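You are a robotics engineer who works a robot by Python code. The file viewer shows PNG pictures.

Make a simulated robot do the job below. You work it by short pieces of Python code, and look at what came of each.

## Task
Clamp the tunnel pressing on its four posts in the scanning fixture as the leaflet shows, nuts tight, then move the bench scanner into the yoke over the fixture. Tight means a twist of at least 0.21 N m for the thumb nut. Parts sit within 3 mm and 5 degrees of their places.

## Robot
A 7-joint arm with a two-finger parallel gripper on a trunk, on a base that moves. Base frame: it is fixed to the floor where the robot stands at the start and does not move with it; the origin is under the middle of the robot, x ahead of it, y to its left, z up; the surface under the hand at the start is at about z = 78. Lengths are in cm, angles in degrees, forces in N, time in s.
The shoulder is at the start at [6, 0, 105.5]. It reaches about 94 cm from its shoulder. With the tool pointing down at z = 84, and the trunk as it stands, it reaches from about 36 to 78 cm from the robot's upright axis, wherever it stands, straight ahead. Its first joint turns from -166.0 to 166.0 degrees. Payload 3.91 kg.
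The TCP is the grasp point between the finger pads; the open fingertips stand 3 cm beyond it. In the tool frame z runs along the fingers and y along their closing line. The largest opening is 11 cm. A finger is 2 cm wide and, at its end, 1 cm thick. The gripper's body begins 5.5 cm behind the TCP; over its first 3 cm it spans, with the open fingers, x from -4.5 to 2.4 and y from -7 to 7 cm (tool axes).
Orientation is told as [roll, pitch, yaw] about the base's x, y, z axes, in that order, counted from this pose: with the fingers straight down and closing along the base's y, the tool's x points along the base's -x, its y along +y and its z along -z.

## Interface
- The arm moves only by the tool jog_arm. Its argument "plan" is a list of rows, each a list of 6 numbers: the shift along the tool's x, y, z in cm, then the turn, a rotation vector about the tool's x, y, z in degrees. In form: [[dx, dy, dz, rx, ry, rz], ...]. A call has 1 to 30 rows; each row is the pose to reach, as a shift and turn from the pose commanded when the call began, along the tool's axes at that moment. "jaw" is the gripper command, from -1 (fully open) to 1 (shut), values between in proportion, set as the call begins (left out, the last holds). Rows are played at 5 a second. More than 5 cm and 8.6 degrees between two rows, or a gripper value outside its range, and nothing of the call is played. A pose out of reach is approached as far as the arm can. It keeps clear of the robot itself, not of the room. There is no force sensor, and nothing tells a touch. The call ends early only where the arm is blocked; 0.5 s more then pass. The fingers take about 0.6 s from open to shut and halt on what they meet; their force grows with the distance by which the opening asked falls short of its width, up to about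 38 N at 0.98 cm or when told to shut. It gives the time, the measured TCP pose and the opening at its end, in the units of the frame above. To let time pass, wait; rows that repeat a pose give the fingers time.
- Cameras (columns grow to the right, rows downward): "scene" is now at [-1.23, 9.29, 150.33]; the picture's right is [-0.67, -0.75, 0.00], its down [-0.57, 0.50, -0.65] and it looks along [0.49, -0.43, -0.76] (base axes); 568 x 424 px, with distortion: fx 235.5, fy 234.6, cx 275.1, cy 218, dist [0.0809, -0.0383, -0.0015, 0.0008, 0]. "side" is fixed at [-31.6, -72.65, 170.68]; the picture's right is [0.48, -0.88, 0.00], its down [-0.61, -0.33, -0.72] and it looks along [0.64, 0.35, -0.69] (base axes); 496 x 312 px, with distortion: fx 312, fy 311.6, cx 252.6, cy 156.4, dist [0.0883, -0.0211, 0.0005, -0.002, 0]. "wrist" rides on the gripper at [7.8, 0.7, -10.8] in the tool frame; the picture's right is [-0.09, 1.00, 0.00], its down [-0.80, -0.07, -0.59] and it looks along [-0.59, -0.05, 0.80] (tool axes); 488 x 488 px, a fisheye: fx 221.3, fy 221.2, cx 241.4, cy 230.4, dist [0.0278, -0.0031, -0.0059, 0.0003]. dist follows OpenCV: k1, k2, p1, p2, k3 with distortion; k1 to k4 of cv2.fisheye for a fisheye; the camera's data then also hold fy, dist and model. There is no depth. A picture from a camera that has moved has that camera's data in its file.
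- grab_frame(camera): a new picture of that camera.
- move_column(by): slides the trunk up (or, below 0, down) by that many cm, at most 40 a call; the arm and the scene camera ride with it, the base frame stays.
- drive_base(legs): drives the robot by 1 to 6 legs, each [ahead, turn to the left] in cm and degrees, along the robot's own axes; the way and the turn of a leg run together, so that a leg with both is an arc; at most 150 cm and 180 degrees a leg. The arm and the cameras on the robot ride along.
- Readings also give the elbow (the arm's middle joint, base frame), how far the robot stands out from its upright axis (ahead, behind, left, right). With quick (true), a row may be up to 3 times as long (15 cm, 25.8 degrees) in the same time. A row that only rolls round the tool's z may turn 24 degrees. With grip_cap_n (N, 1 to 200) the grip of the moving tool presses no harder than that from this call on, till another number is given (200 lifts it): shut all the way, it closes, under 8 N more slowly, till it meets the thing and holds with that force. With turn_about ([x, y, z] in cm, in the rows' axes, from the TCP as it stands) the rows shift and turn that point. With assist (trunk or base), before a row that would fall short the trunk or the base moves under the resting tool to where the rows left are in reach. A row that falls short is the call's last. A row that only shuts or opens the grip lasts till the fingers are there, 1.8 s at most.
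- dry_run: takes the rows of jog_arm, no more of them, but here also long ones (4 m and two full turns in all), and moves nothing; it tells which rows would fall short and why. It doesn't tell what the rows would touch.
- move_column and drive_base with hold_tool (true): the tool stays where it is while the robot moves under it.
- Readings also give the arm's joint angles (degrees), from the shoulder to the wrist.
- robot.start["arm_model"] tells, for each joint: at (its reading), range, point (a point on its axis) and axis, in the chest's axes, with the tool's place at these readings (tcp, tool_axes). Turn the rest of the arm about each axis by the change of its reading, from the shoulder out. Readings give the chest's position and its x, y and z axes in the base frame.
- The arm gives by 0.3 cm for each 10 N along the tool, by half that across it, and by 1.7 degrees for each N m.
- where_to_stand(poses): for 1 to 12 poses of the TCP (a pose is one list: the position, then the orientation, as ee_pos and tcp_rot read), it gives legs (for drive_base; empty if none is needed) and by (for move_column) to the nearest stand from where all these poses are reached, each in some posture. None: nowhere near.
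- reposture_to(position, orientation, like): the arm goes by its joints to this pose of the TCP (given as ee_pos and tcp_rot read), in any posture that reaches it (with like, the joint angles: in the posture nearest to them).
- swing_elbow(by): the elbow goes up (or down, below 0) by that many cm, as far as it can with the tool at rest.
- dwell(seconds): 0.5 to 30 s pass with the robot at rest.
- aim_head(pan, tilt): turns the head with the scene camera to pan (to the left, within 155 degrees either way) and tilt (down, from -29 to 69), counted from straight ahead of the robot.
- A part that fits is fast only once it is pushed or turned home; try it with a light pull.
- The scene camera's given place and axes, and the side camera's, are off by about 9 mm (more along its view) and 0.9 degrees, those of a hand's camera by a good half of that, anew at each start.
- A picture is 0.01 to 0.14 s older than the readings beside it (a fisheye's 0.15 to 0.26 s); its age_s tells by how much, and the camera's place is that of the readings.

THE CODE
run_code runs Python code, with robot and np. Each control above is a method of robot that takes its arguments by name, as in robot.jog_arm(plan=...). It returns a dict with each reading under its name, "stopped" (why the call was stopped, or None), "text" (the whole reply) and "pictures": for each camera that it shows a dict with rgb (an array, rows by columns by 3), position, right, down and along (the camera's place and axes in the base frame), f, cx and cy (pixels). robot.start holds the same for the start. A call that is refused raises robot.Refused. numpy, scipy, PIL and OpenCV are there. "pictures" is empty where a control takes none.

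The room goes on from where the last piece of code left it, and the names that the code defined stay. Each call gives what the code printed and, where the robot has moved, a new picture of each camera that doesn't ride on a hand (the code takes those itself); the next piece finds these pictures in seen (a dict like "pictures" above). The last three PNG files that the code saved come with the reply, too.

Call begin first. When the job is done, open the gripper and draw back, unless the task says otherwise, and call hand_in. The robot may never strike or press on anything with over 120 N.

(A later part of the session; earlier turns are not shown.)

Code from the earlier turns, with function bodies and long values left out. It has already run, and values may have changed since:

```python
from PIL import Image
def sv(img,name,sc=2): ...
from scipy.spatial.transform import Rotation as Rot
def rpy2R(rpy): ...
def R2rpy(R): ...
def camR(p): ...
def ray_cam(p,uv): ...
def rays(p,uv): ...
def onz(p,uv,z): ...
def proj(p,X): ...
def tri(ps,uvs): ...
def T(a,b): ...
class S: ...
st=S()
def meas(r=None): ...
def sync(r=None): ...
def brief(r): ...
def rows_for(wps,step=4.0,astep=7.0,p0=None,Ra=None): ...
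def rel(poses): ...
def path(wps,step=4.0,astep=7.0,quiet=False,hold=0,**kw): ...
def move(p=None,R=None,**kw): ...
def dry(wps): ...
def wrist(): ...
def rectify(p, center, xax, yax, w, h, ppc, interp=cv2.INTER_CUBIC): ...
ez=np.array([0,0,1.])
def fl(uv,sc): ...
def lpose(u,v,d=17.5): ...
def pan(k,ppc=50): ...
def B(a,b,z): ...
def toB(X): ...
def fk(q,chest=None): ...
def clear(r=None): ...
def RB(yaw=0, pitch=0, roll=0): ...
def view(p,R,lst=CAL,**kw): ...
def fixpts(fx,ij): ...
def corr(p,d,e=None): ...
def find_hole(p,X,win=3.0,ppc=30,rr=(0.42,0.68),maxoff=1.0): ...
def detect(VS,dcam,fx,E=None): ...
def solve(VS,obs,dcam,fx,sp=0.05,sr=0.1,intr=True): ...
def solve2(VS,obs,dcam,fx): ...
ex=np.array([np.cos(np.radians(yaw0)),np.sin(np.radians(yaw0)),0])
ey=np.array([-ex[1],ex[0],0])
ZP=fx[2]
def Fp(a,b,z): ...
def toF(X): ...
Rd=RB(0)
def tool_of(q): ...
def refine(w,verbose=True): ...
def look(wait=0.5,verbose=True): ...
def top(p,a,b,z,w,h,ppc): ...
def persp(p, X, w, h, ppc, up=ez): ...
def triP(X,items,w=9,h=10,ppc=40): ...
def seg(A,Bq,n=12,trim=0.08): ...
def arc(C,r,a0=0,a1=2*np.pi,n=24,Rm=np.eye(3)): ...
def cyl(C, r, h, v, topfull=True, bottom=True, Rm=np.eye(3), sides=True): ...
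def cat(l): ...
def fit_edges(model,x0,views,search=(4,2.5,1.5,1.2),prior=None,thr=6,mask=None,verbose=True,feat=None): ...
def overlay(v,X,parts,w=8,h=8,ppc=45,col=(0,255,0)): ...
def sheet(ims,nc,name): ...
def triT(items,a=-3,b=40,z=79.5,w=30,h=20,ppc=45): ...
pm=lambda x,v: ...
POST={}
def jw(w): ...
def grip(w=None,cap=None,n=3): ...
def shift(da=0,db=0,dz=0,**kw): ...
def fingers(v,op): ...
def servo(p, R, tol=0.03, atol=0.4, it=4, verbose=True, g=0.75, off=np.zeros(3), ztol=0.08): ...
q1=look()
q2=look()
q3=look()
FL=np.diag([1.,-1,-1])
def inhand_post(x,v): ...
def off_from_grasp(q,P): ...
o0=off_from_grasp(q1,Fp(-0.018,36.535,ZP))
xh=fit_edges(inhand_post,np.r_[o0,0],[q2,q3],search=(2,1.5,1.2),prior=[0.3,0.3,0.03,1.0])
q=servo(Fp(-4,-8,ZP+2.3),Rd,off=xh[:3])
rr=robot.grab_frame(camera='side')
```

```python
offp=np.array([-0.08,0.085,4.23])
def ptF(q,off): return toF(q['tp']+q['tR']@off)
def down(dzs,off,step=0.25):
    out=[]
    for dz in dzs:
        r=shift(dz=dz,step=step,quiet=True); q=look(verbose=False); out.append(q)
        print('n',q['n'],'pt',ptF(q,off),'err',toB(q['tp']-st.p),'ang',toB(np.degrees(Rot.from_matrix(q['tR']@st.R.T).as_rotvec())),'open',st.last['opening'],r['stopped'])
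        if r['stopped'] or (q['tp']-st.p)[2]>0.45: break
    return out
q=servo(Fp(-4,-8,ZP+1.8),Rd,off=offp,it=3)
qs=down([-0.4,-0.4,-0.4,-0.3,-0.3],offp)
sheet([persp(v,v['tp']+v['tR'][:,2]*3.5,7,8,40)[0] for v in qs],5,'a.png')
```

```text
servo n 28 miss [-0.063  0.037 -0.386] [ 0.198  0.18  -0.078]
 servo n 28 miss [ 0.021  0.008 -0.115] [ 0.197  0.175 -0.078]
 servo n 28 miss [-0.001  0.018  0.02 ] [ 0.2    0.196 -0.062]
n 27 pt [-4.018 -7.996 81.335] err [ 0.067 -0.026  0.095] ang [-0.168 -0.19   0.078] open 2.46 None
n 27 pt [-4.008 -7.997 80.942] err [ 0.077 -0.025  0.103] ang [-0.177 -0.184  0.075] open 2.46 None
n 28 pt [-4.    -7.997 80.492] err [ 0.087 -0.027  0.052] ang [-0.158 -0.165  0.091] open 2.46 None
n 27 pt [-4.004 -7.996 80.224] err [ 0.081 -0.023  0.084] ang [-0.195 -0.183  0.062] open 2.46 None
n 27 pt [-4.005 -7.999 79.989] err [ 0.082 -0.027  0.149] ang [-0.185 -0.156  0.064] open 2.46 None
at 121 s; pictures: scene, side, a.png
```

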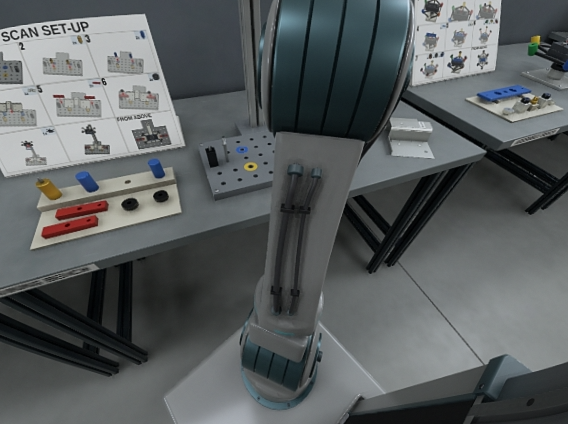

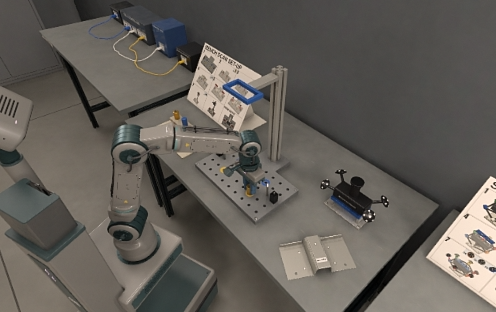

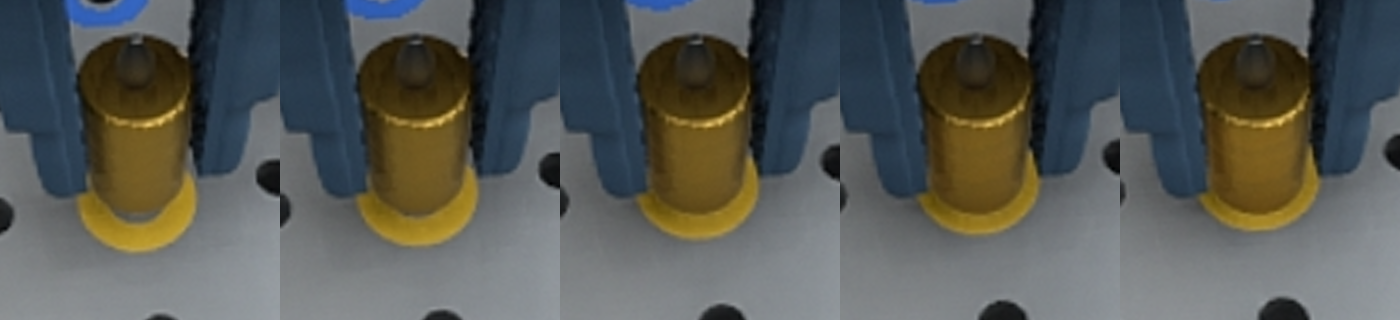

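```python
qs=down([-0.2,-0.2],offp)
qs+=down([0.4,0.2,0.15],offp)
sheet([persp(v,v['tp']+v['tR'][:,2]*3.5,7,8,40)[0] for v in qs],5,'a.png')
```

```text
n 27 pt [-4.004 -7.998 79.99 ] err [ 0.081 -0.025  0.35 ] ang [-0.201 -0.183  0.069] open 2.46 None
n 27 pt [-4.005 -7.997 79.988] err [ 0.078 -0.022  0.548] ang [-0.224 -0.223  0.068] open 2.46 None
n 27 pt [-4.005 -7.995 79.99 ] err [ 0.083 -0.024  0.15 ] ang [-0.175 -0.149  0.067] open 2.46 None
n 24 pt [-4.003 -7.997 80.16 ] err [ 0.085 -0.026  0.121] ang [-0.179 -0.154  0.072] open 2.46 None
n 27 pt [-4.001 -7.997 80.297] err [ 0.087 -0.026  0.107] ang [-0.173 -0.157  0.086] open 2.46 None
at 127 s; pictures: scene, side, a.png
```

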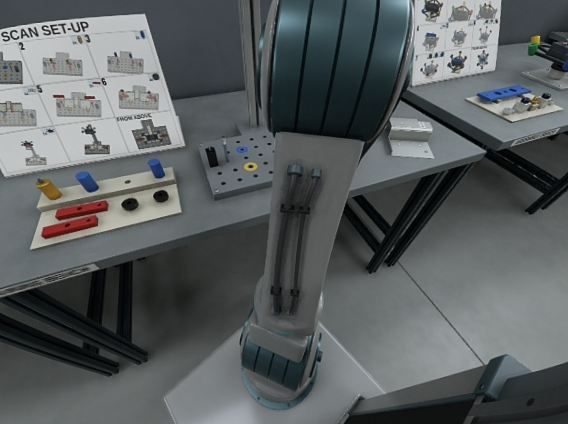

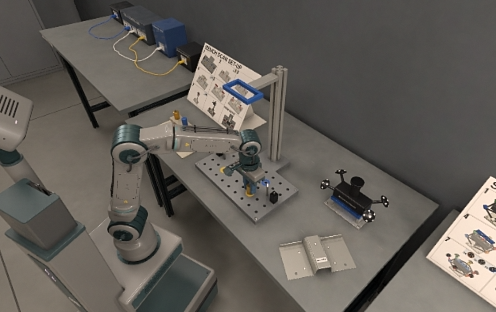

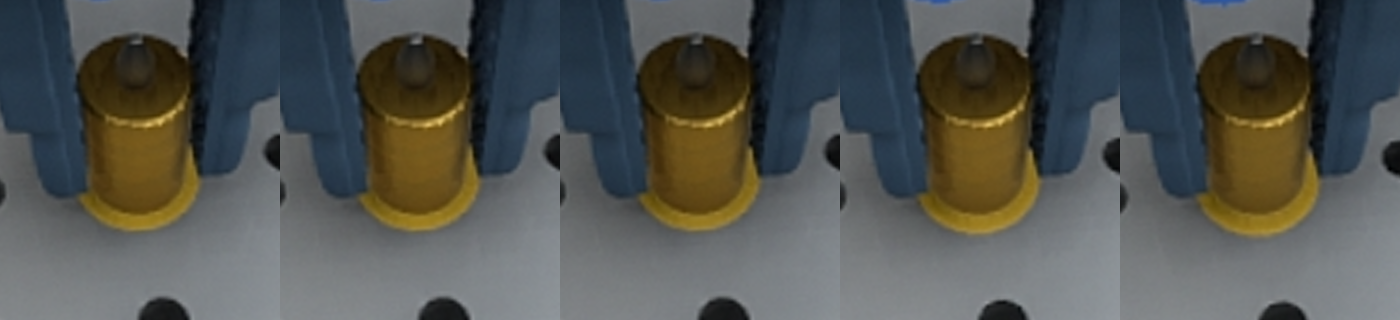

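```python
qs=down([-0.5],offp)
grip(4.4,n=4)
shift(dz=6.0,step=1.5); qa=look()
x=fit_edges(pm,[-4,-8,83.93,1.2,3.95],[qa],prior=[1,1,0.02,0.02,0.05])
def pick_post(name):
    P=POST[name]; a,b=-0.02,P[1]
    path([(Fp(-7,toF(st.p)[1],90.5),Rd),(Fp(-7,max(b-6,24),90.5),Rd),(Fp(a,b,90),Rd)],jaw=jw(4.4))
    q=servo(Fp(a,b-0.08,89),Rd,it=2,tol=0.06,ztol=0.3)
    shift(dz=84.2-toF(q['tp'])[2],step=1.5)
    q=servo(Fp(a,b-0.08,84.2),Rd,it=2,tol=0.06,ztol=0.15)
    grip(None,cap=30)
    q1=look()
    shift(dz=1.5,step=0.5,quiet=True); shift(dz=4.5,step=1.5); q3=look()
    o0=off_from_grasp(q1,Fp(a,b,ZP)); print('off from grasp',o0)
    xh=fit_edges(inhand_post,np.r_[o0,0],[q3],search=(2,1.5,1.2),prior=[0.3,0.3,0.03,1.0])
    return o0,xh,q3
o0,xh,q3=pick_post('Y2')
sheet([overlay(qa,Fp(-4,-8,82),pm(x,qa),8,9,70),overlay(q3,q3['tp']+q3['tR'][:,2]*3,inhand_post(xh,q3),8,9,70)],2,'a.png')
```

```text
n 27 pt [-4.004 -7.999 79.989] err [ 0.083 -0.026  0.3  ] ang [-0.192 -0.168  0.067] open 2.46 None
t 128.8 pos [34.41, -34.88, 84.13] rot [-0.2, -0.2, -19.8] open 4.44 q [61.9, 10.1, 13.0, 95.8, -2.5, 74.1, -28.7] stop None
t 130.0 pos [34.46, -34.88, 90.0] rot [-0.2, -0.2, -19.8] open 4.44 q [61.4, 9.3, 12.4, 86.9, -2.1, 83.7, -29.1] stop None
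holes 33 rms 0.07 tool [-4.116 -8.071 90.032] err vs cmd [ 0.063 -0.028  0.112] [-0.204 -0.188  0.081]
fit [-4.011 -7.998 83.93   1.213  3.924] n 61 mad 0.17
t 134.6 pos [58.19, 18.73, 89.93] rot [-0.3, -0.1, -19.8] open 4.44 q [5.0, 32.3, 45.7, 61.4, -22.8, 94.7, 53.9] stop None
 servo n 5 miss [ 0.042 -0.006 -1.033] [ 0.203  0.086 -0.07 ]
 servo n 5 miss [ 0.074 -0.113 -0.285] [ 0.215  0.079 -0.131]
 servo n 6 miss [-0.109 -0.057 -0.021] [ 0.255  0.161 -0.014]
t 138.3 pos [58.29, 18.75, 84.08] rot [-0.3, -0.1, -19.8] open 4.44 q [8.2, 32.6, 46.8, 71.7, -23.5, 85.2, 55.6] stop None
 servo n 3 miss [-0.072  0.03   0.041] [ 0.272  0.216 -0.061]
 servo n 3 miss [-0.061  0.028  0.063] [ 0.272  0.208 -0.07 ]
 servo n 2 miss [ 0.073  0.033 -0.016] [ 0.261  0.182 -0.089]
t 142.2 pos [58.21, 18.76, 84.15] rot [-0.2, -0.2, -19.8] open 2.43 q [8.1, 32.5, 46.8, 71.7, -23.4, 85.2, 55.7] stop None
holes 3 rms 0.04 tool [-0.048 50.496 84.2  ] err vs cmd [-0.015 -0.005 -0.069] [-0.194 -0.194  0.103]
t 144.7 pos [58.34, 18.93, 90.14] rot [-0.2, -0.2, -19.8] open 2.43 q [4.9, 32.4, 46.0, 60.8, -23.1, 95.0, 53.9] stop None
holes 2 rms -1.00 tool [-0.099 50.629 90.111] err vs cmd [-0.067  0.128 -0.158] [-0.186 -0.155  0.099]
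off from grasp [-0.013  0.065  4.236]
fit [0.011 0.084 4.138 0.239] n 58 mad 0.21
at 145 s; pictures: scene, side, a.png
```

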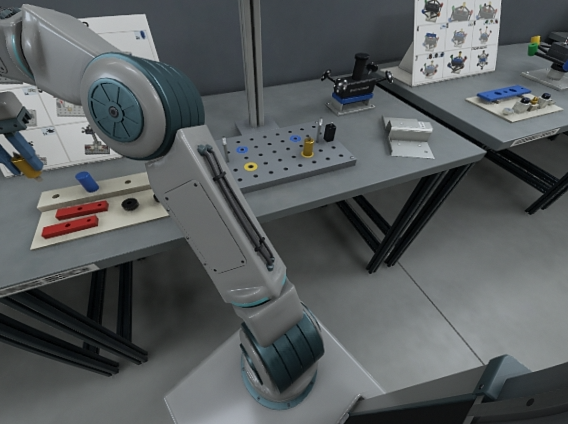

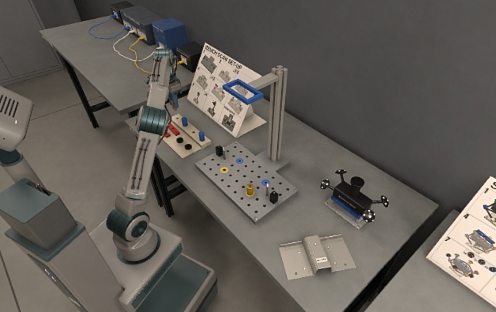

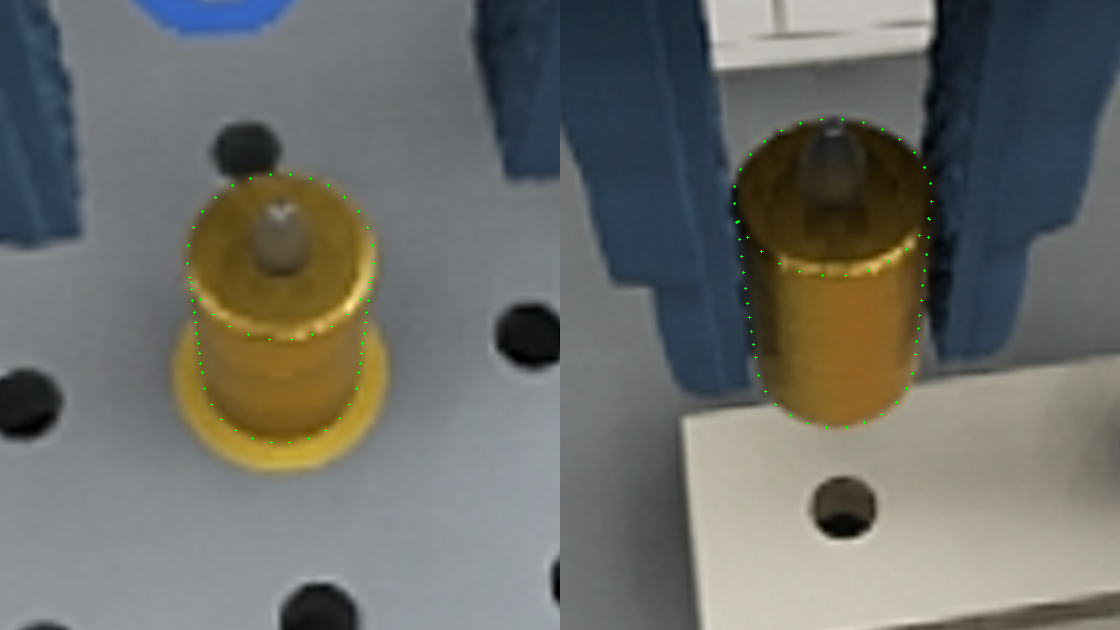

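```python
def place_post(a,b,o0,xh):
    z=(o0[2]*2+xh[2])/3
    off=np.array([xh[0]-0.56*(z-xh[2]),xh[1],z])
    path([(Fp(-7,toF(st.p)[1]-3,90.5),Rd),(Fp(-7,b if a<0 else 0,90.5),Rd)]+([(Fp(a,0,90),Rd)] if a>0 else [])+[(Fp(a,b,89.5),Rd),(Fp(a,b-0.08,ZP+z+2.0),Rd)]); print(clear())
    q=servo(Fp(a,b,ZP+1.9),Rd,off=off,it=5,ztol=0.2)
    qs=down([-0.5,-0.5,-0.5],off)
    if ptF(qs[-1],off)[2]>ZP+0.7: print('not in'); return qs,False
    qs+=down([ZP-ptF(qs[-1],off)[2]-0.25],off)
    ok=abs(ptF(qs[-1],off)[2]-ZP)<0.12
    if ok:
        shift(dz=0.15,quiet=True); grip(4.4,n=4); shift(dz=5.8,step=1.5); qa=look(); qs.append(qa)
        fit_edges(pm,[a,b,83.93,1.2,3.95],[qa],prior=[1,1,0.02,0.02,0.05])
    sheet([persp(v,Fp(a,b,82),7,8,40)[0] for v in qs],5,'a.png')
    return qs,ok
qs,ok=place_post(-4,8,o0,xh); print(ok)
```

```text
t 148.3 pos [40.0, -20.0, 86.1] rot [-0.2, -0.2, -19.8] open 2.43 q [49.9, 1.1, 19.9, 102.7, -0.6, 76.1, -10.0] stop None
[25.4 10.9 10.9]
 servo n 25 miss [-0.046  0.006 -0.208] [ 0.246  0.22  -0.105]
 servo n 25 miss [-0.052  0.002 -0.056] [ 0.226  0.176 -0.104]
 servo n 25 miss [-0.055 -0.001  0.009] [ 0.211  0.214 -0.116]
 servo n 25 miss [ 0.066  0.053 -0.03 ] [ 0.23   0.177 -0.095]
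 servo n 25 miss [ 0.018 -0.042  0.041] [ 0.245  0.15  -0.09 ]
 servo n 25 miss [ 0.017 -0.04   0.037] [ 0.239  0.167 -0.092]
n 25 pt [-3.99   8.036 81.389] err [0.025 0.036 0.109] ang [-0.235 -0.152  0.103] open 2.43 None
n 25 pt [-4.003  8.037 80.902] err [0.011 0.036 0.121] ang [-0.224 -0.167  0.111] open 2.43 None
n 25 pt [-4.001  8.039 80.391] err [0.011 0.036 0.111] ang [-0.214 -0.197  0.114] open 2.43 None
n 25 pt [-4.003  8.046 79.976] err [0.005 0.042 0.373] ang [-0.187 -0.25   0.096] open 2.43 None
t 160.2 pos [39.91, -19.89, 84.05] rot [-0.1, 0.0, -19.8] open 4.45 q [49.5, 1.6, 19.7, 105.8, -0.7, 72.7, -9.8] stop None
t 161.4 pos [40.02, -19.91, 89.91] rot [-0.1, -0.1, -19.8] open 4.45 q [49.1, 0.7, 19.0, 97.2, -0.3, 82.0, -10.2] stop None
holes 30 rms 0.08 tool [-3.955  7.94  89.887] err vs cmd [0.097 0.006 0.13 ] [-0.097 -0.048  0.127]
fit [-4.005  8.033 83.93   1.211  3.931] n 62 mad 0.15
True
at 162 s; pictures: scene, side, a.png
```

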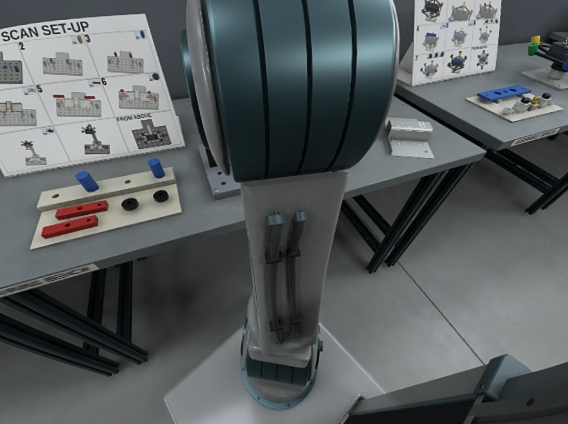

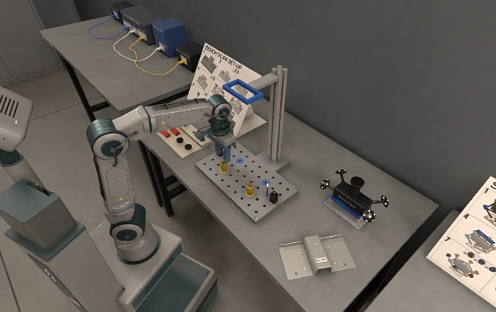

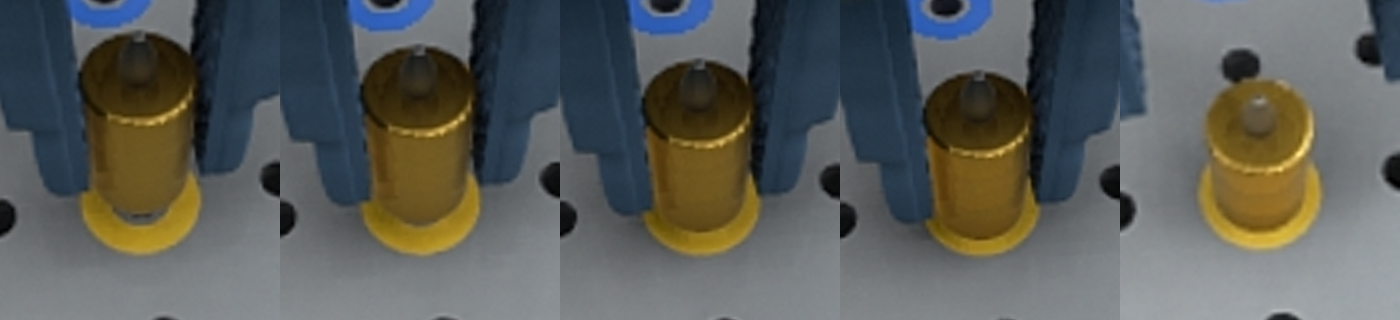

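```python
o0,xh,q3=pick_post('B1')
Image.fromarray(overlay(q3,q3['tp']+q3['tR'][:,2]*3,inhand_post(xh,q3),8,9,50)).save('b.png')
if 2.3<st.last['opening']<2.6 and np.linalg.norm(o0-xh[:3])<0.25:
    qs,ok=place_post(4,-8,o0,xh); print(ok)
```

```text
t 164.2 pos [51.28, -0.79, 89.96] rot [-0.2, 0.1, -19.9] open 4.45 q [35.4, 12.2, 41.7, 86.2, -8.3, 84.8, 26.3] stop None
 servo n 25 miss [-0.096 -0.256 -1.078] [ 0.12  -0.021 -0.117]
 servo n 27 miss [-0.013 -0.028 -0.322] [ 0.158 -0.059 -0.099]
 servo n 25 miss [ 0.027  0.05  -0.075] [ 0.124 -0.039 -0.11 ]
t 167.8 pos [50.99, -1.22, 84.02] rot [0.0, -0.1, -19.9] open 4.45 q [35.6, 12.4, 40.5, 95.7, -8.4, 75.0, 26.2] stop None
 servo n 17 miss [0.07  0.102 0.115] [ 0.158 -0.03  -0.127]
 servo n 17 miss [ 0.019 -0.026  0.071] [ 0.166 -0.035 -0.136]
t 170.8 pos [50.93, -1.02, 84.16] rot [0.0, -0.1, -19.9] open 2.41 q [35.4, 12.5, 40.5, 95.4, -8.5, 75.1, 26.4] stop None
holes 17 rms 0.06 tool [-0.032 29.456 84.105] err vs cmd [ 0.018  0.079 -0.056] [-0.2    0.025  0.141]
t 173.2 pos [50.99, -1.0, 90.26] rot [0.0, -0.1, -19.9] open 2.41 q [37.1, 11.9, 43.4, 86.6, -8.3, 84.8, 26.2] stop None
holes 27 rms 0.06 tool [-0.089 29.497 90.208] err vs cmd [-0.039  0.119  0.047] [-0.155  0.039  0.106]
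off from grasp [-0.014  0.072  4.14 ]
fit [ 0.048  0.082  4.024 -0.447] n 60 mad 0.25
t 177.4 pos [42.18, -37.44, 86.24] rot [-0.1, -0.2, -19.9] open 2.41 q [59.0, 21.3, 18.3, 77.3, -6.7, 82.3, -21.1] stop None
[17.1  9.8 10.9]
 servo n 30 miss [-0.008 -0.108 -0.237] [ 0.127  0.033 -0.066]
 servo n 30 miss [ 0.013 -0.021 -0.048] [ 0.099  0.003 -0.081]
n 30 pt [ 4.038 -8.026 81.451] err [0.052 0.059 0.165] ang [-0.086  0.056  0.077] open 2.41 None
n 29 pt [ 3.994 -8.023 80.944] err [0.002 0.05  0.157] ang [ 0.077 -0.041  0.106] open 2.41 None
n 29 pt [ 4.004 -8.025 80.45 ] err [0.028 0.051 0.163] ang [0.048 0.197 0.062] open 2.41 None
n 29 pt [ 4.004 -8.02  79.998] err [0.015 0.061 0.448] ang [-0.024  0.014  0.067] open 2.41 None
t 185.4 pos [42.17, -37.68, 83.88] rot [0.0, 0.0, -19.8] open 4.39 q [59.0, 21.9, 17.9, 80.2, -6.7, 79.0, -21.2] stop None
t 186.6 pos [41.98, -37.65, 89.73] rot [0.0, 0.0, -19.8] open 4.39 q [58.1, 21.5, 17.5, 71.1, -6.4, 88.3, -21.7] stop None
holes 32 rms 0.08 tool [ 4.009 -8.122 89.713] err vs cmd [0.015 0.039 0.111] [0.003 0.056 0.067]
fit [ 4.01  -8.021 83.93   1.222  3.887] n 64 mad 0.12
True
at 187 s; pictures: scene, side, b.png, a.png
```

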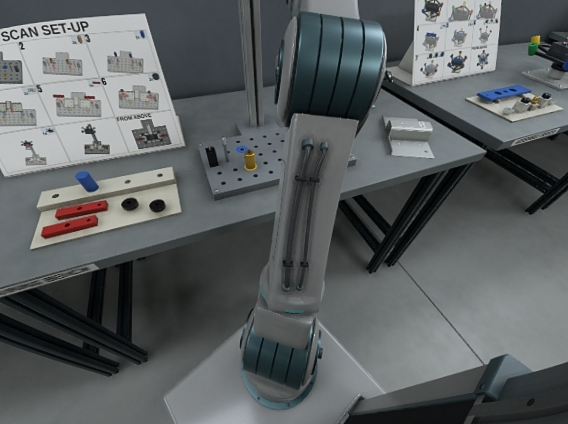

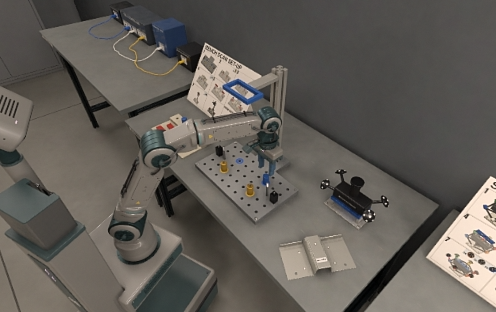

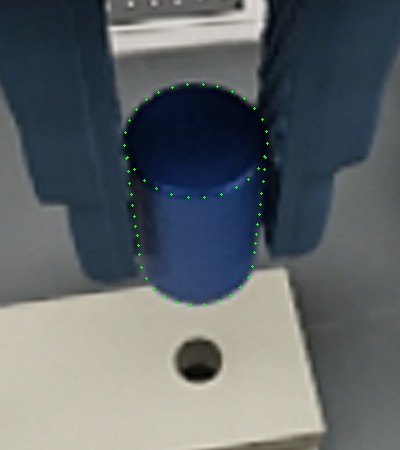

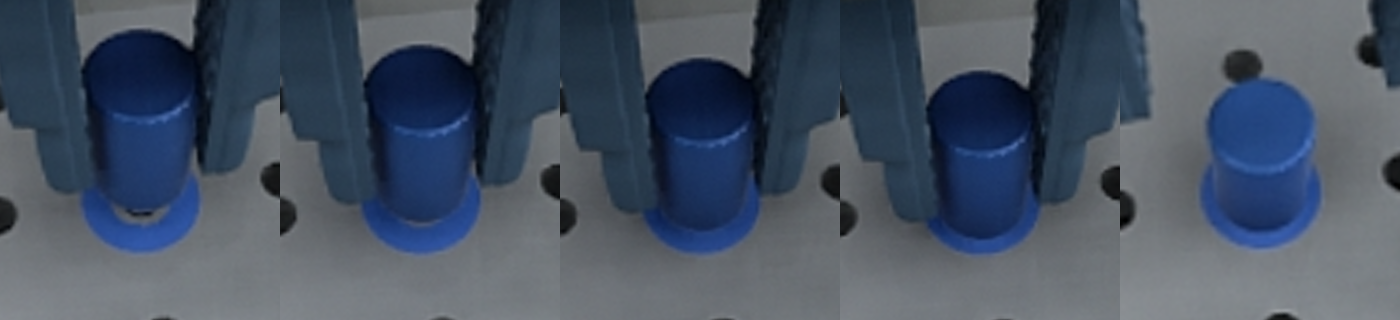

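```python
move(Fp(2,-3,90.3),Rd)
o0,xh,q3=pick_post('B2')
Image.fromarray(overlay(q3,q3['tp']+q3['tR'][:,2]*3,inhand_post(xh,q3),8,9,50)).save('b.png')
if 2.3<st.last['opening']<2.6 and np.linalg.norm(o0-xh[:3])<0.25:
    qs,ok=place_post(4,8,o0,xh); print(ok)
```

```text
t 187.9 pos [42.02, -32.05, 90.29] rot [-0.2, -0.1, -19.9] open 4.39 q [55.8, 14.9, 18.3, 79.3, -4.8, 86.4, -17.8] stop None
t 191.8 pos [55.94, 12.32, 89.87] rot [-0.2, 0.0, -19.9] open 4.39 q [18.5, 25.7, 50.1, 72.6, -19.6, 90.4, 48.4] stop None
 servo n 13 miss [ 0.011 -0.2   -0.896] [ 0.19   0.031 -0.136]
 servo n 10 miss [-0.03  -0.055 -0.254] [ 0.226  0.031 -0.155]
 servo n 12 miss [-0.047 -0.074 -0.096] [ 0.236 -0.028 -0.044]
t 195.6 pos [55.87, 12.12, 84.02] rot [-0.2, 0.0, -19.8] open 4.39 q [20.0, 25.7, 48.8, 82.2, -19.4, 80.9, 48.8] stop None
 servo n 6 miss [-0.051 -0.062  0.016] [ 0.168  0.022 -0.089]
 servo n 6 miss [-0.012  0.064  0.065] [ 0.211  0.1   -0.098]
 servo n 6 miss [ 0.057  0.025 -0.049] [ 0.177  0.029 -0.083]
t 199.7 pos [55.79, 12.12, 84.16] rot [-0.2, 0.0, -19.8] open 2.42 q [20.1, 25.5, 48.8, 82.3, -19.3, 80.9, 48.8] stop None
holes 6 rms 0.06 tool [-0.068 43.454 84.234] err vs cmd [ 0.014  0.107 -0.069] [-0.169 -0.012  0.075]
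t 202.2 pos [55.82, 12.15, 90.28] rot [-0.2, 0.0, -19.8] open 2.42 q [19.0, 25.2, 50.2, 72.6, -19.3, 90.7, 48.0] stop None
holes 14 rms 0.08 tool [-0.105 43.434 90.208] err vs cmd [-0.024  0.087 -0.095] [-0.266  0.048  0.127]
off from grasp [-0.047  0.096  4.269]
fit [-0.     0.084  4.109 -0.413] n 59 mad 0.28
t 207.1 pos [47.68, -22.68, 86.17] rot [-0.2, 0.0, -19.9] open 2.42 q [49.2, 14.2, 25.8, 88.0, -6.4, 79.2, -3.1] stop None
[18.   9.8 11.1]
 servo n 27 miss [-0.131 -0.017 -0.077] [ 0.189 -0.005 -0.076]
 servo n 27 miss [-0.041 -0.053 -0.064] [ 0.199  0.    -0.096]
 servo n 26 miss [-0.011  0.043 -0.04 ] [ 0.177  0.018 -0.085]
 servo n 26 miss [ 0.071 -0.    -0.001] [ 0.213 -0.06  -0.096]
 servo n 27 miss [-0.065 -0.054  0.026] [ 0.192  0.004 -0.087]
 servo n 27 miss [-0.034  0.037 -0.046] [ 0.202 -0.026 -0.096]
n 26 pt [ 3.953  8.    81.397] err [0.023 0.07  0.049] ang [-0.175 -0.03   0.081] open 2.42 None
n 26 pt [ 3.982  7.999 80.934] err [0.056 0.07  0.086] ang [-0.194  0.015  0.084] open 2.42 None
n 26 pt [ 4.01   7.997 80.423] err [0.08  0.067 0.075] ang [-0.173 -0.02   0.082] open 2.42 None
n 24 pt [ 3.996  8.001 79.965] err [0.062 0.067 0.326] ang [-0.126 -0.078  0.083] open 2.42 None
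t 218.9 pos [47.47, -22.63, 84.06] rot [-0.1, -0.1, -19.8] open 4.4 q [49.2, 14.3, 25.4, 91.2, -6.4, 75.8, -3.1] stop None
t 220.2 pos [47.48, -22.58, 89.86] rot [-0.1, 0.0, -19.8] open 4.4 q [48.4, 13.6, 25.0, 82.5, -5.9, 85.1, -3.7] stop None
holes 31 rms 0.08 tool [ 3.927  7.93  89.884] err vs cmd [0.059 0.072 0.079] [-0.177 -0.049  0.081]
fit [ 3.983  7.999 83.93   1.224  3.858] n 65 mad 0.18
True
at 221 s; pictures: scene, side, b.png, a.png
```

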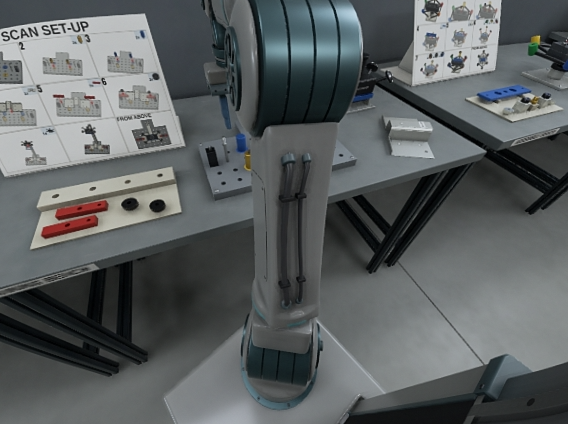

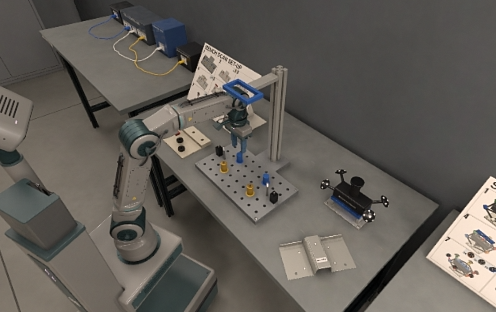

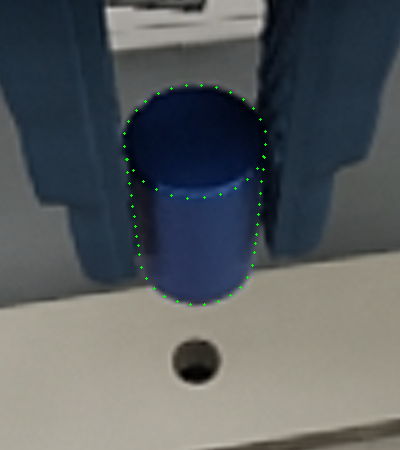

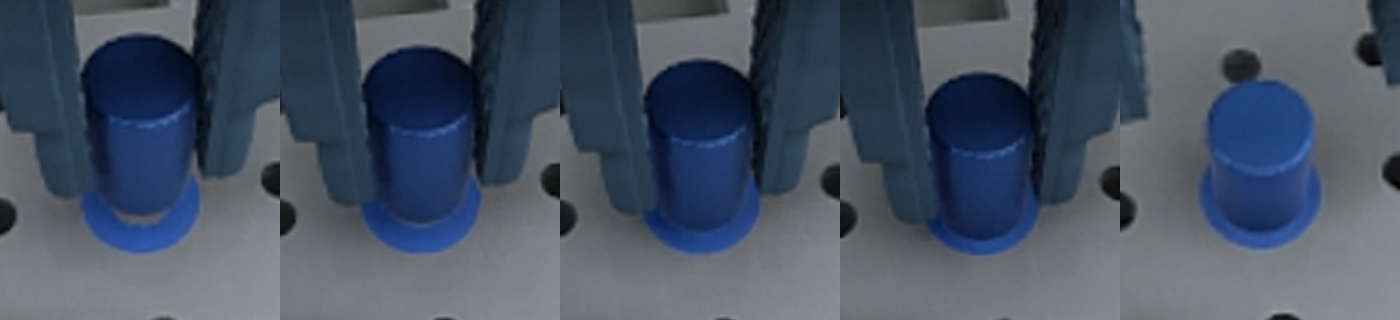

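```python
path([(Fp(2,3,90.3),Rd),(Fp(-7,0,90.5),Rd)],jaw=-1)
qposts=look()
path([(Fp(-8,-20,91),Rd),(Fp(-5,-36,93),Rd)])
PV=[]
def viewq(p,R,lst):
    r=move(p,R,quiet=True)
    if r['stopped']: raise RuntimeError('stopped')
    q=look(); lst.append(q); print(st.last['joint angles'],clear()); return q
viewq(Fp(-1,-40,93),RB(0),PV)
viewq(Fp(-3,-39,92),RB(59),PV)
sv(PV[-1]['rgb'][::-1,::-1],'w.png',2.5)
Image.fromarray(top(PV[0],-4,-41,78.1,30,30,40)).save('a.png')
Image.fromarray(top(PV[1],-4,-41,78.1,30,30,40)).save('b.png')
```

```text
t 222.0 pos [34.5, -26.36, 90.68] rot [-0.1, -0.3, -19.9] open 11.02 q [59.9, -0.4, 17.0, 97.2, 0.1, 82.8, -23.0] stop None
holes 28 rms 0.09 tool [-6.944  0.004 90.599] err vs cmd [0.056 0.004 0.099] [-0.161 -0.104  0.034]
t 225.3 pos [24.72, -58.76, 92.96] rot [-0.2, -0.1, -19.9] open 11.02 q [73.0, 50.3, 3.9, 14.2, -3.4, 115.3, -52.1] stop None
holes 15 rms 0.04 tool [ -5.179 -33.967  92.788] err vs cmd [-4.179  6.033 -0.212] [-0.054 -0.08   0.041]
[72.6, 50.6, 1.6, 13.8, -1.4, 115.4, -52.4] [23.8 22.7 28. ]
holes 3 rms 0.07 tool [ -7.141 -32.845  91.812] err vs cmd [-4.141  6.155 -0.188] [-0.452 -0.136  0.234]
[76.4, 37.7, 7.8, 40.5, -5.0, 101.6, -110.5] [23.1 21.9 27.4]
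at 229 s; pictures: scene, side, w.png, a.png, b.png
```

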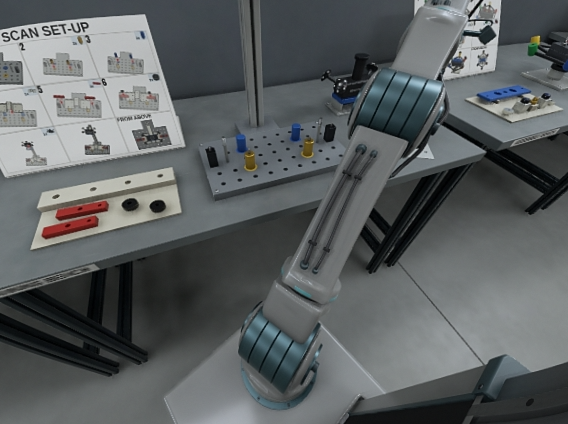

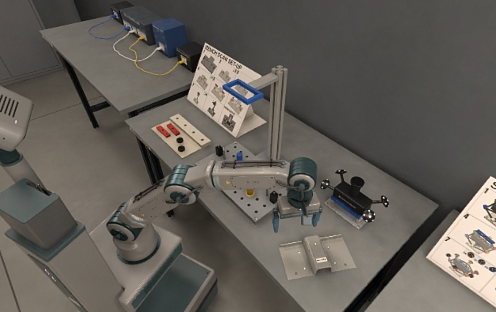

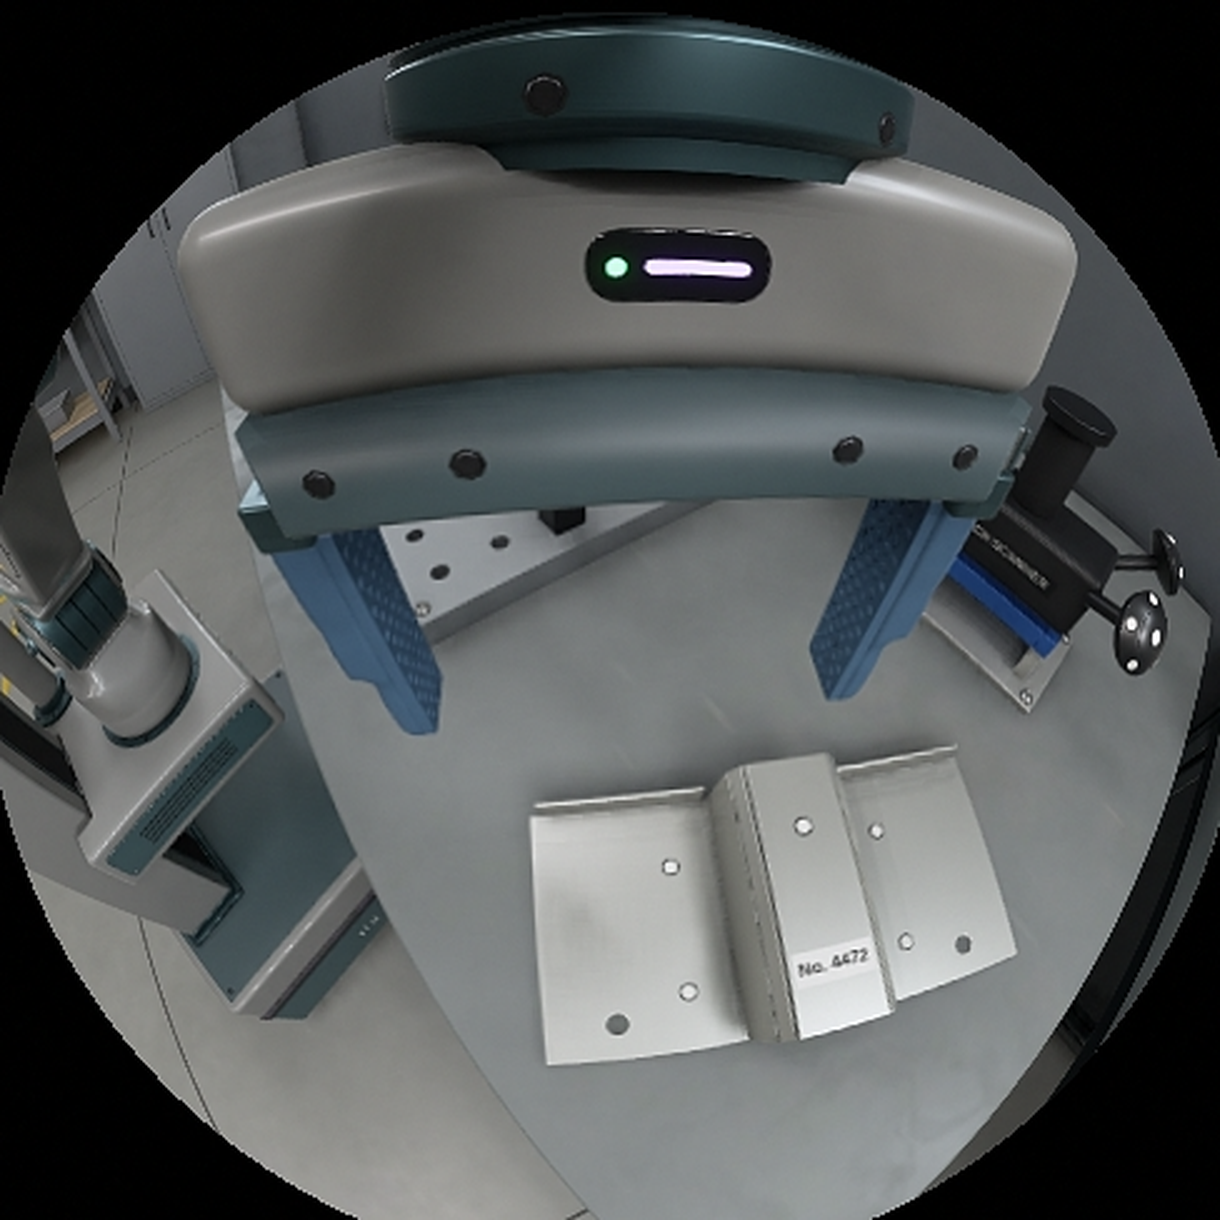

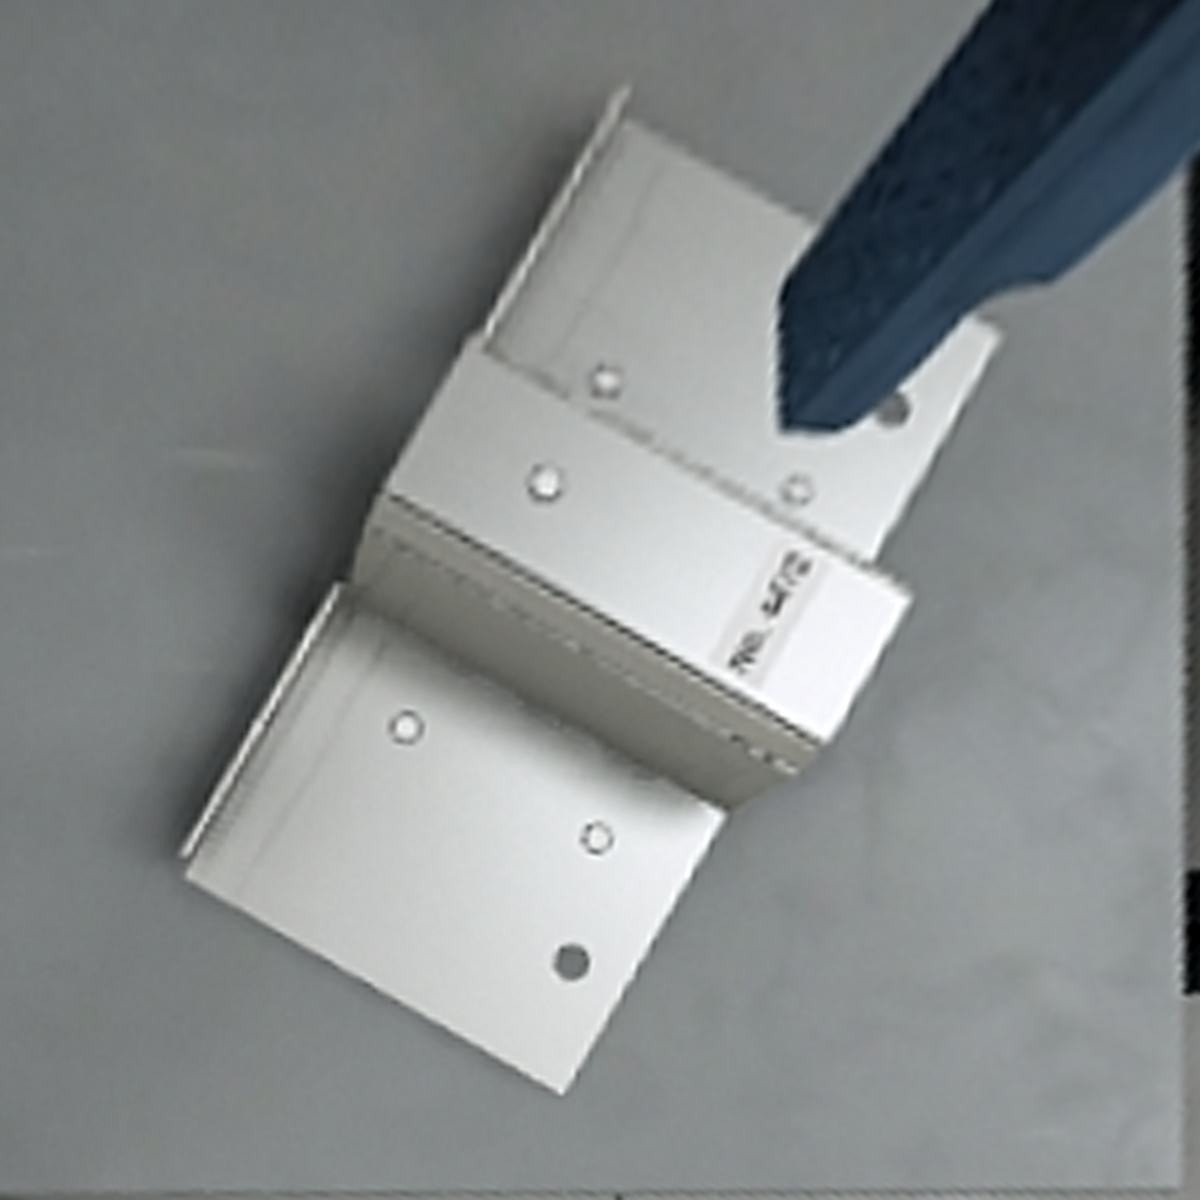

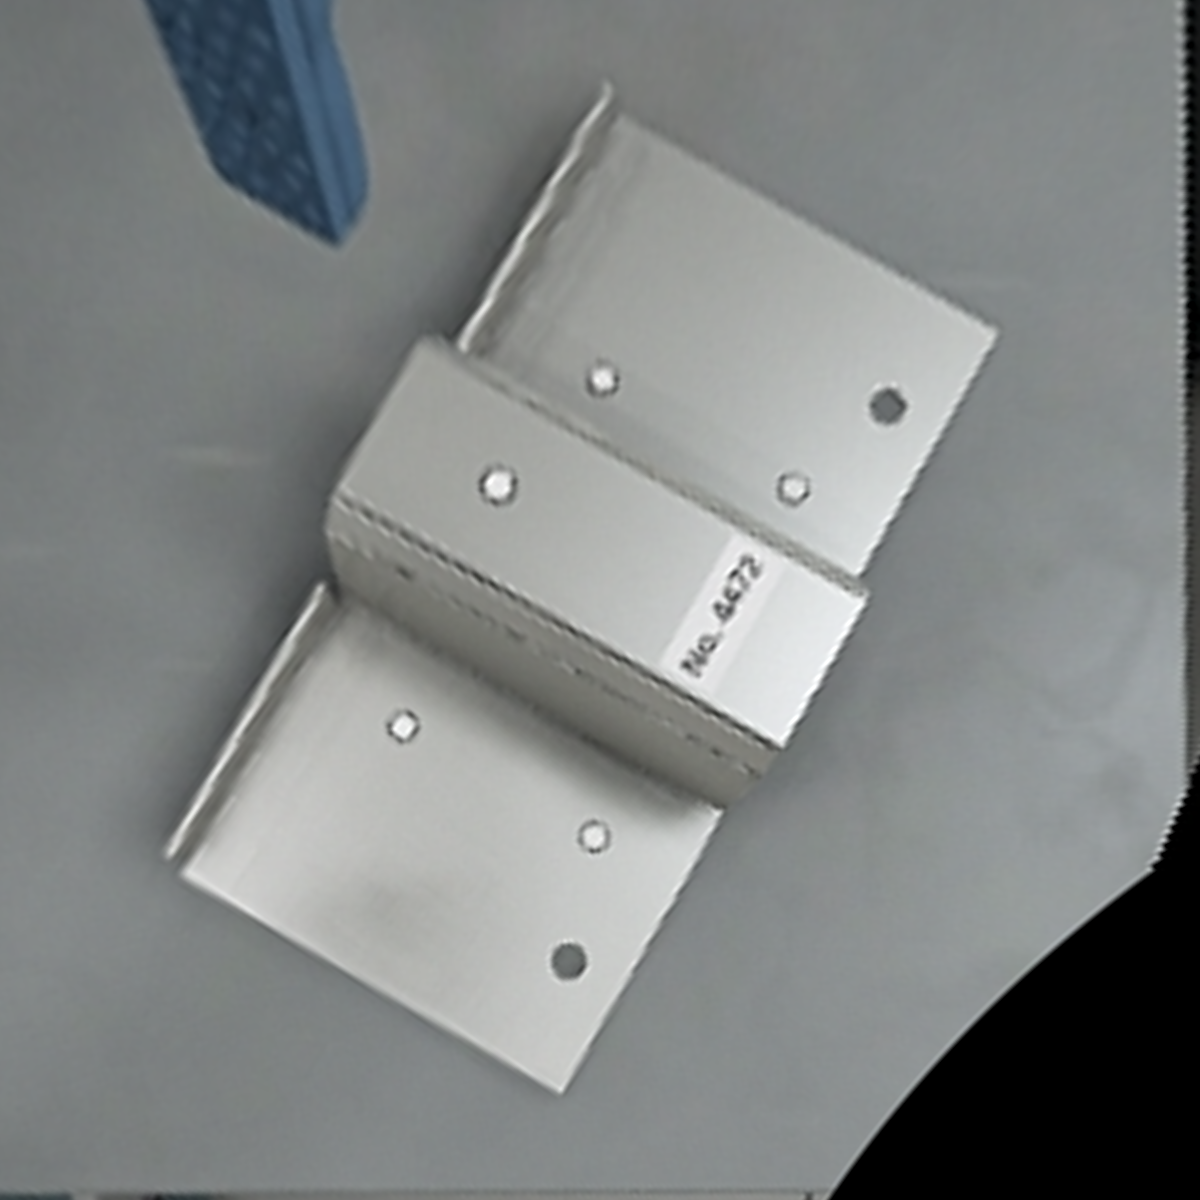

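```python
def path(wps,step=4.0,astep=7.0,quiet=False,hold=0,**kw):
    poses=rows_for(wps,step,astep)
    poses+= [poses[-1]]*hold
    while poses:
        ch,poses=poses[:30],poses[30:]
        r=robot.jog_arm(plan=rel(ch),**kw); st.last=r
        st.p,st.R=ch[-1]
        extra=[l for l in r['text'].split('\n') if l.split(':')[0] not in ('clock','ee_pos','tcp_rot','opening','joint angles','elbow','trunk travel left (down, up)','robot x, y, heading','stands out','chest position','chest axes','head pan, tilt',"joints allow a turn about the tool's z of")]
        if extra: print('NOTE',extra)
        miss=np.linalg.norm(meas(r)[0]-st.p)
        if r['stopped'] or miss>1.2 or any('short' in l for l in extra):
            print('STOPPED/SHORT',miss,r['text']); sync(r); r['stopped']=r['stopped'] or 'short'; break
    if not quiet: brief(r)
    return r
def column(by,hold=True):
    r=robot.move_column(by=by,hold_tool=hold); st.last=r; brief(r); print(r['elbow'],r['chest position'],clear())
    return r
sync()
column(20); sync()
dry([(Fp(-4,-41,92),RB(60))]); dry([(Fp(-4,-41,82),RB(60))])
```

```text
t 232.4 pos [23.12, -57.31, 91.73] rot [-0.3, 0.3, 39.3] open 11.02 q [78.5, 36.9, 8.4, 75.0, -5.6, 68.1, -109.0] stop None
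[11.56, -25.08, 121.58] [0.02, 0.03, 93.44] [21.  20.4 27.3]
every row is in reach
every row is in reach
at 232 s; pictures: scene, side
```

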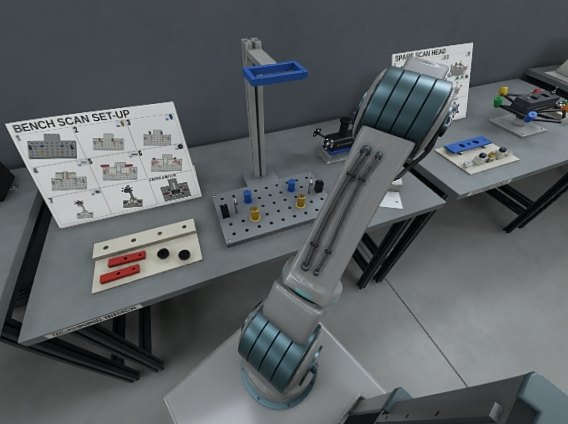

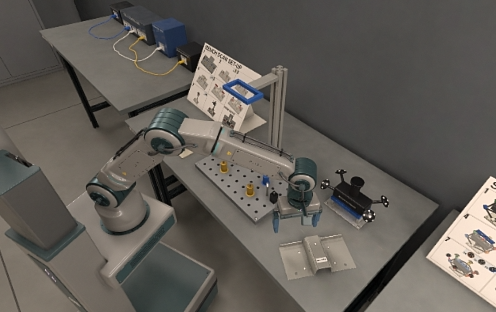

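```python
def Pp(x,u,v,z):
    c,s_=np.cos(np.radians(x[2])),np.sin(np.radians(x[2])); return Fp(x[0]+c*u-s_*v,x[1]+s_*u+c*v,z)
xp=np.array([-4.09,-40.74,60.1])
viewq(Pp(xp,3,0,91),RB(60),PV)
viewq(Pp(xp,0,-3,88),RB(60),PV)
viewq(Pp(xp,-5,0,86.5),RB(60),PV)
sv(PV[-1]['rgb'][::-1,::-1],'w.png',2.5)
def topP(v,z,w=26,h=15,ppc=50):
    c,s_=np.cos(np.radians(xp[2])),np.sin(np.radians(xp[2])); ua=ex*c+ey*s_; ub=-ex*s_+ey*c
    return rectify(v,Pp(xp,0,0,z),-ub,ua,w,h,ppc)
sheet([topP(PV[2],78.15),topP(PV[3],78.15)],1,'a.png')
Image.fromarray(topP(PV[4],78.15)).save('b.png')
```

```text
holes 0 rms -1.00 tool [ -2.529 -38.158  91.089] err vs cmd [ 0.066 -0.018  0.089] [ 0.176 -0.277 -0.141]
[76.6, 50.3, 8.2, 51.4, -6.1, 78.6, -110.1] [20.4 20.5 32.4]
holes 0 rms -1.00 tool [ -1.505 -42.288  88.139] err vs cmd [-0.016 -0.052  0.139] [ 0.165 -0.292 -0.22 ]
[76.5, 62.2, 7.8, 32.8, -6.6, 85.2, -112.3] [22.4 22.8 37. ]
holes 0 rms -1.00 tool [ -6.67  -45.141  86.564] err vs cmd [-0.088 -0.066  0.064] [ 0.195 -0.313 -0.046]
[81.5, 60.9, 7.7, 38.0, -6.4, 81.4, -116.7] [25.6 26.4 40.4]
at 236 s; pictures: scene, side, w.png, a.png, b.png
```

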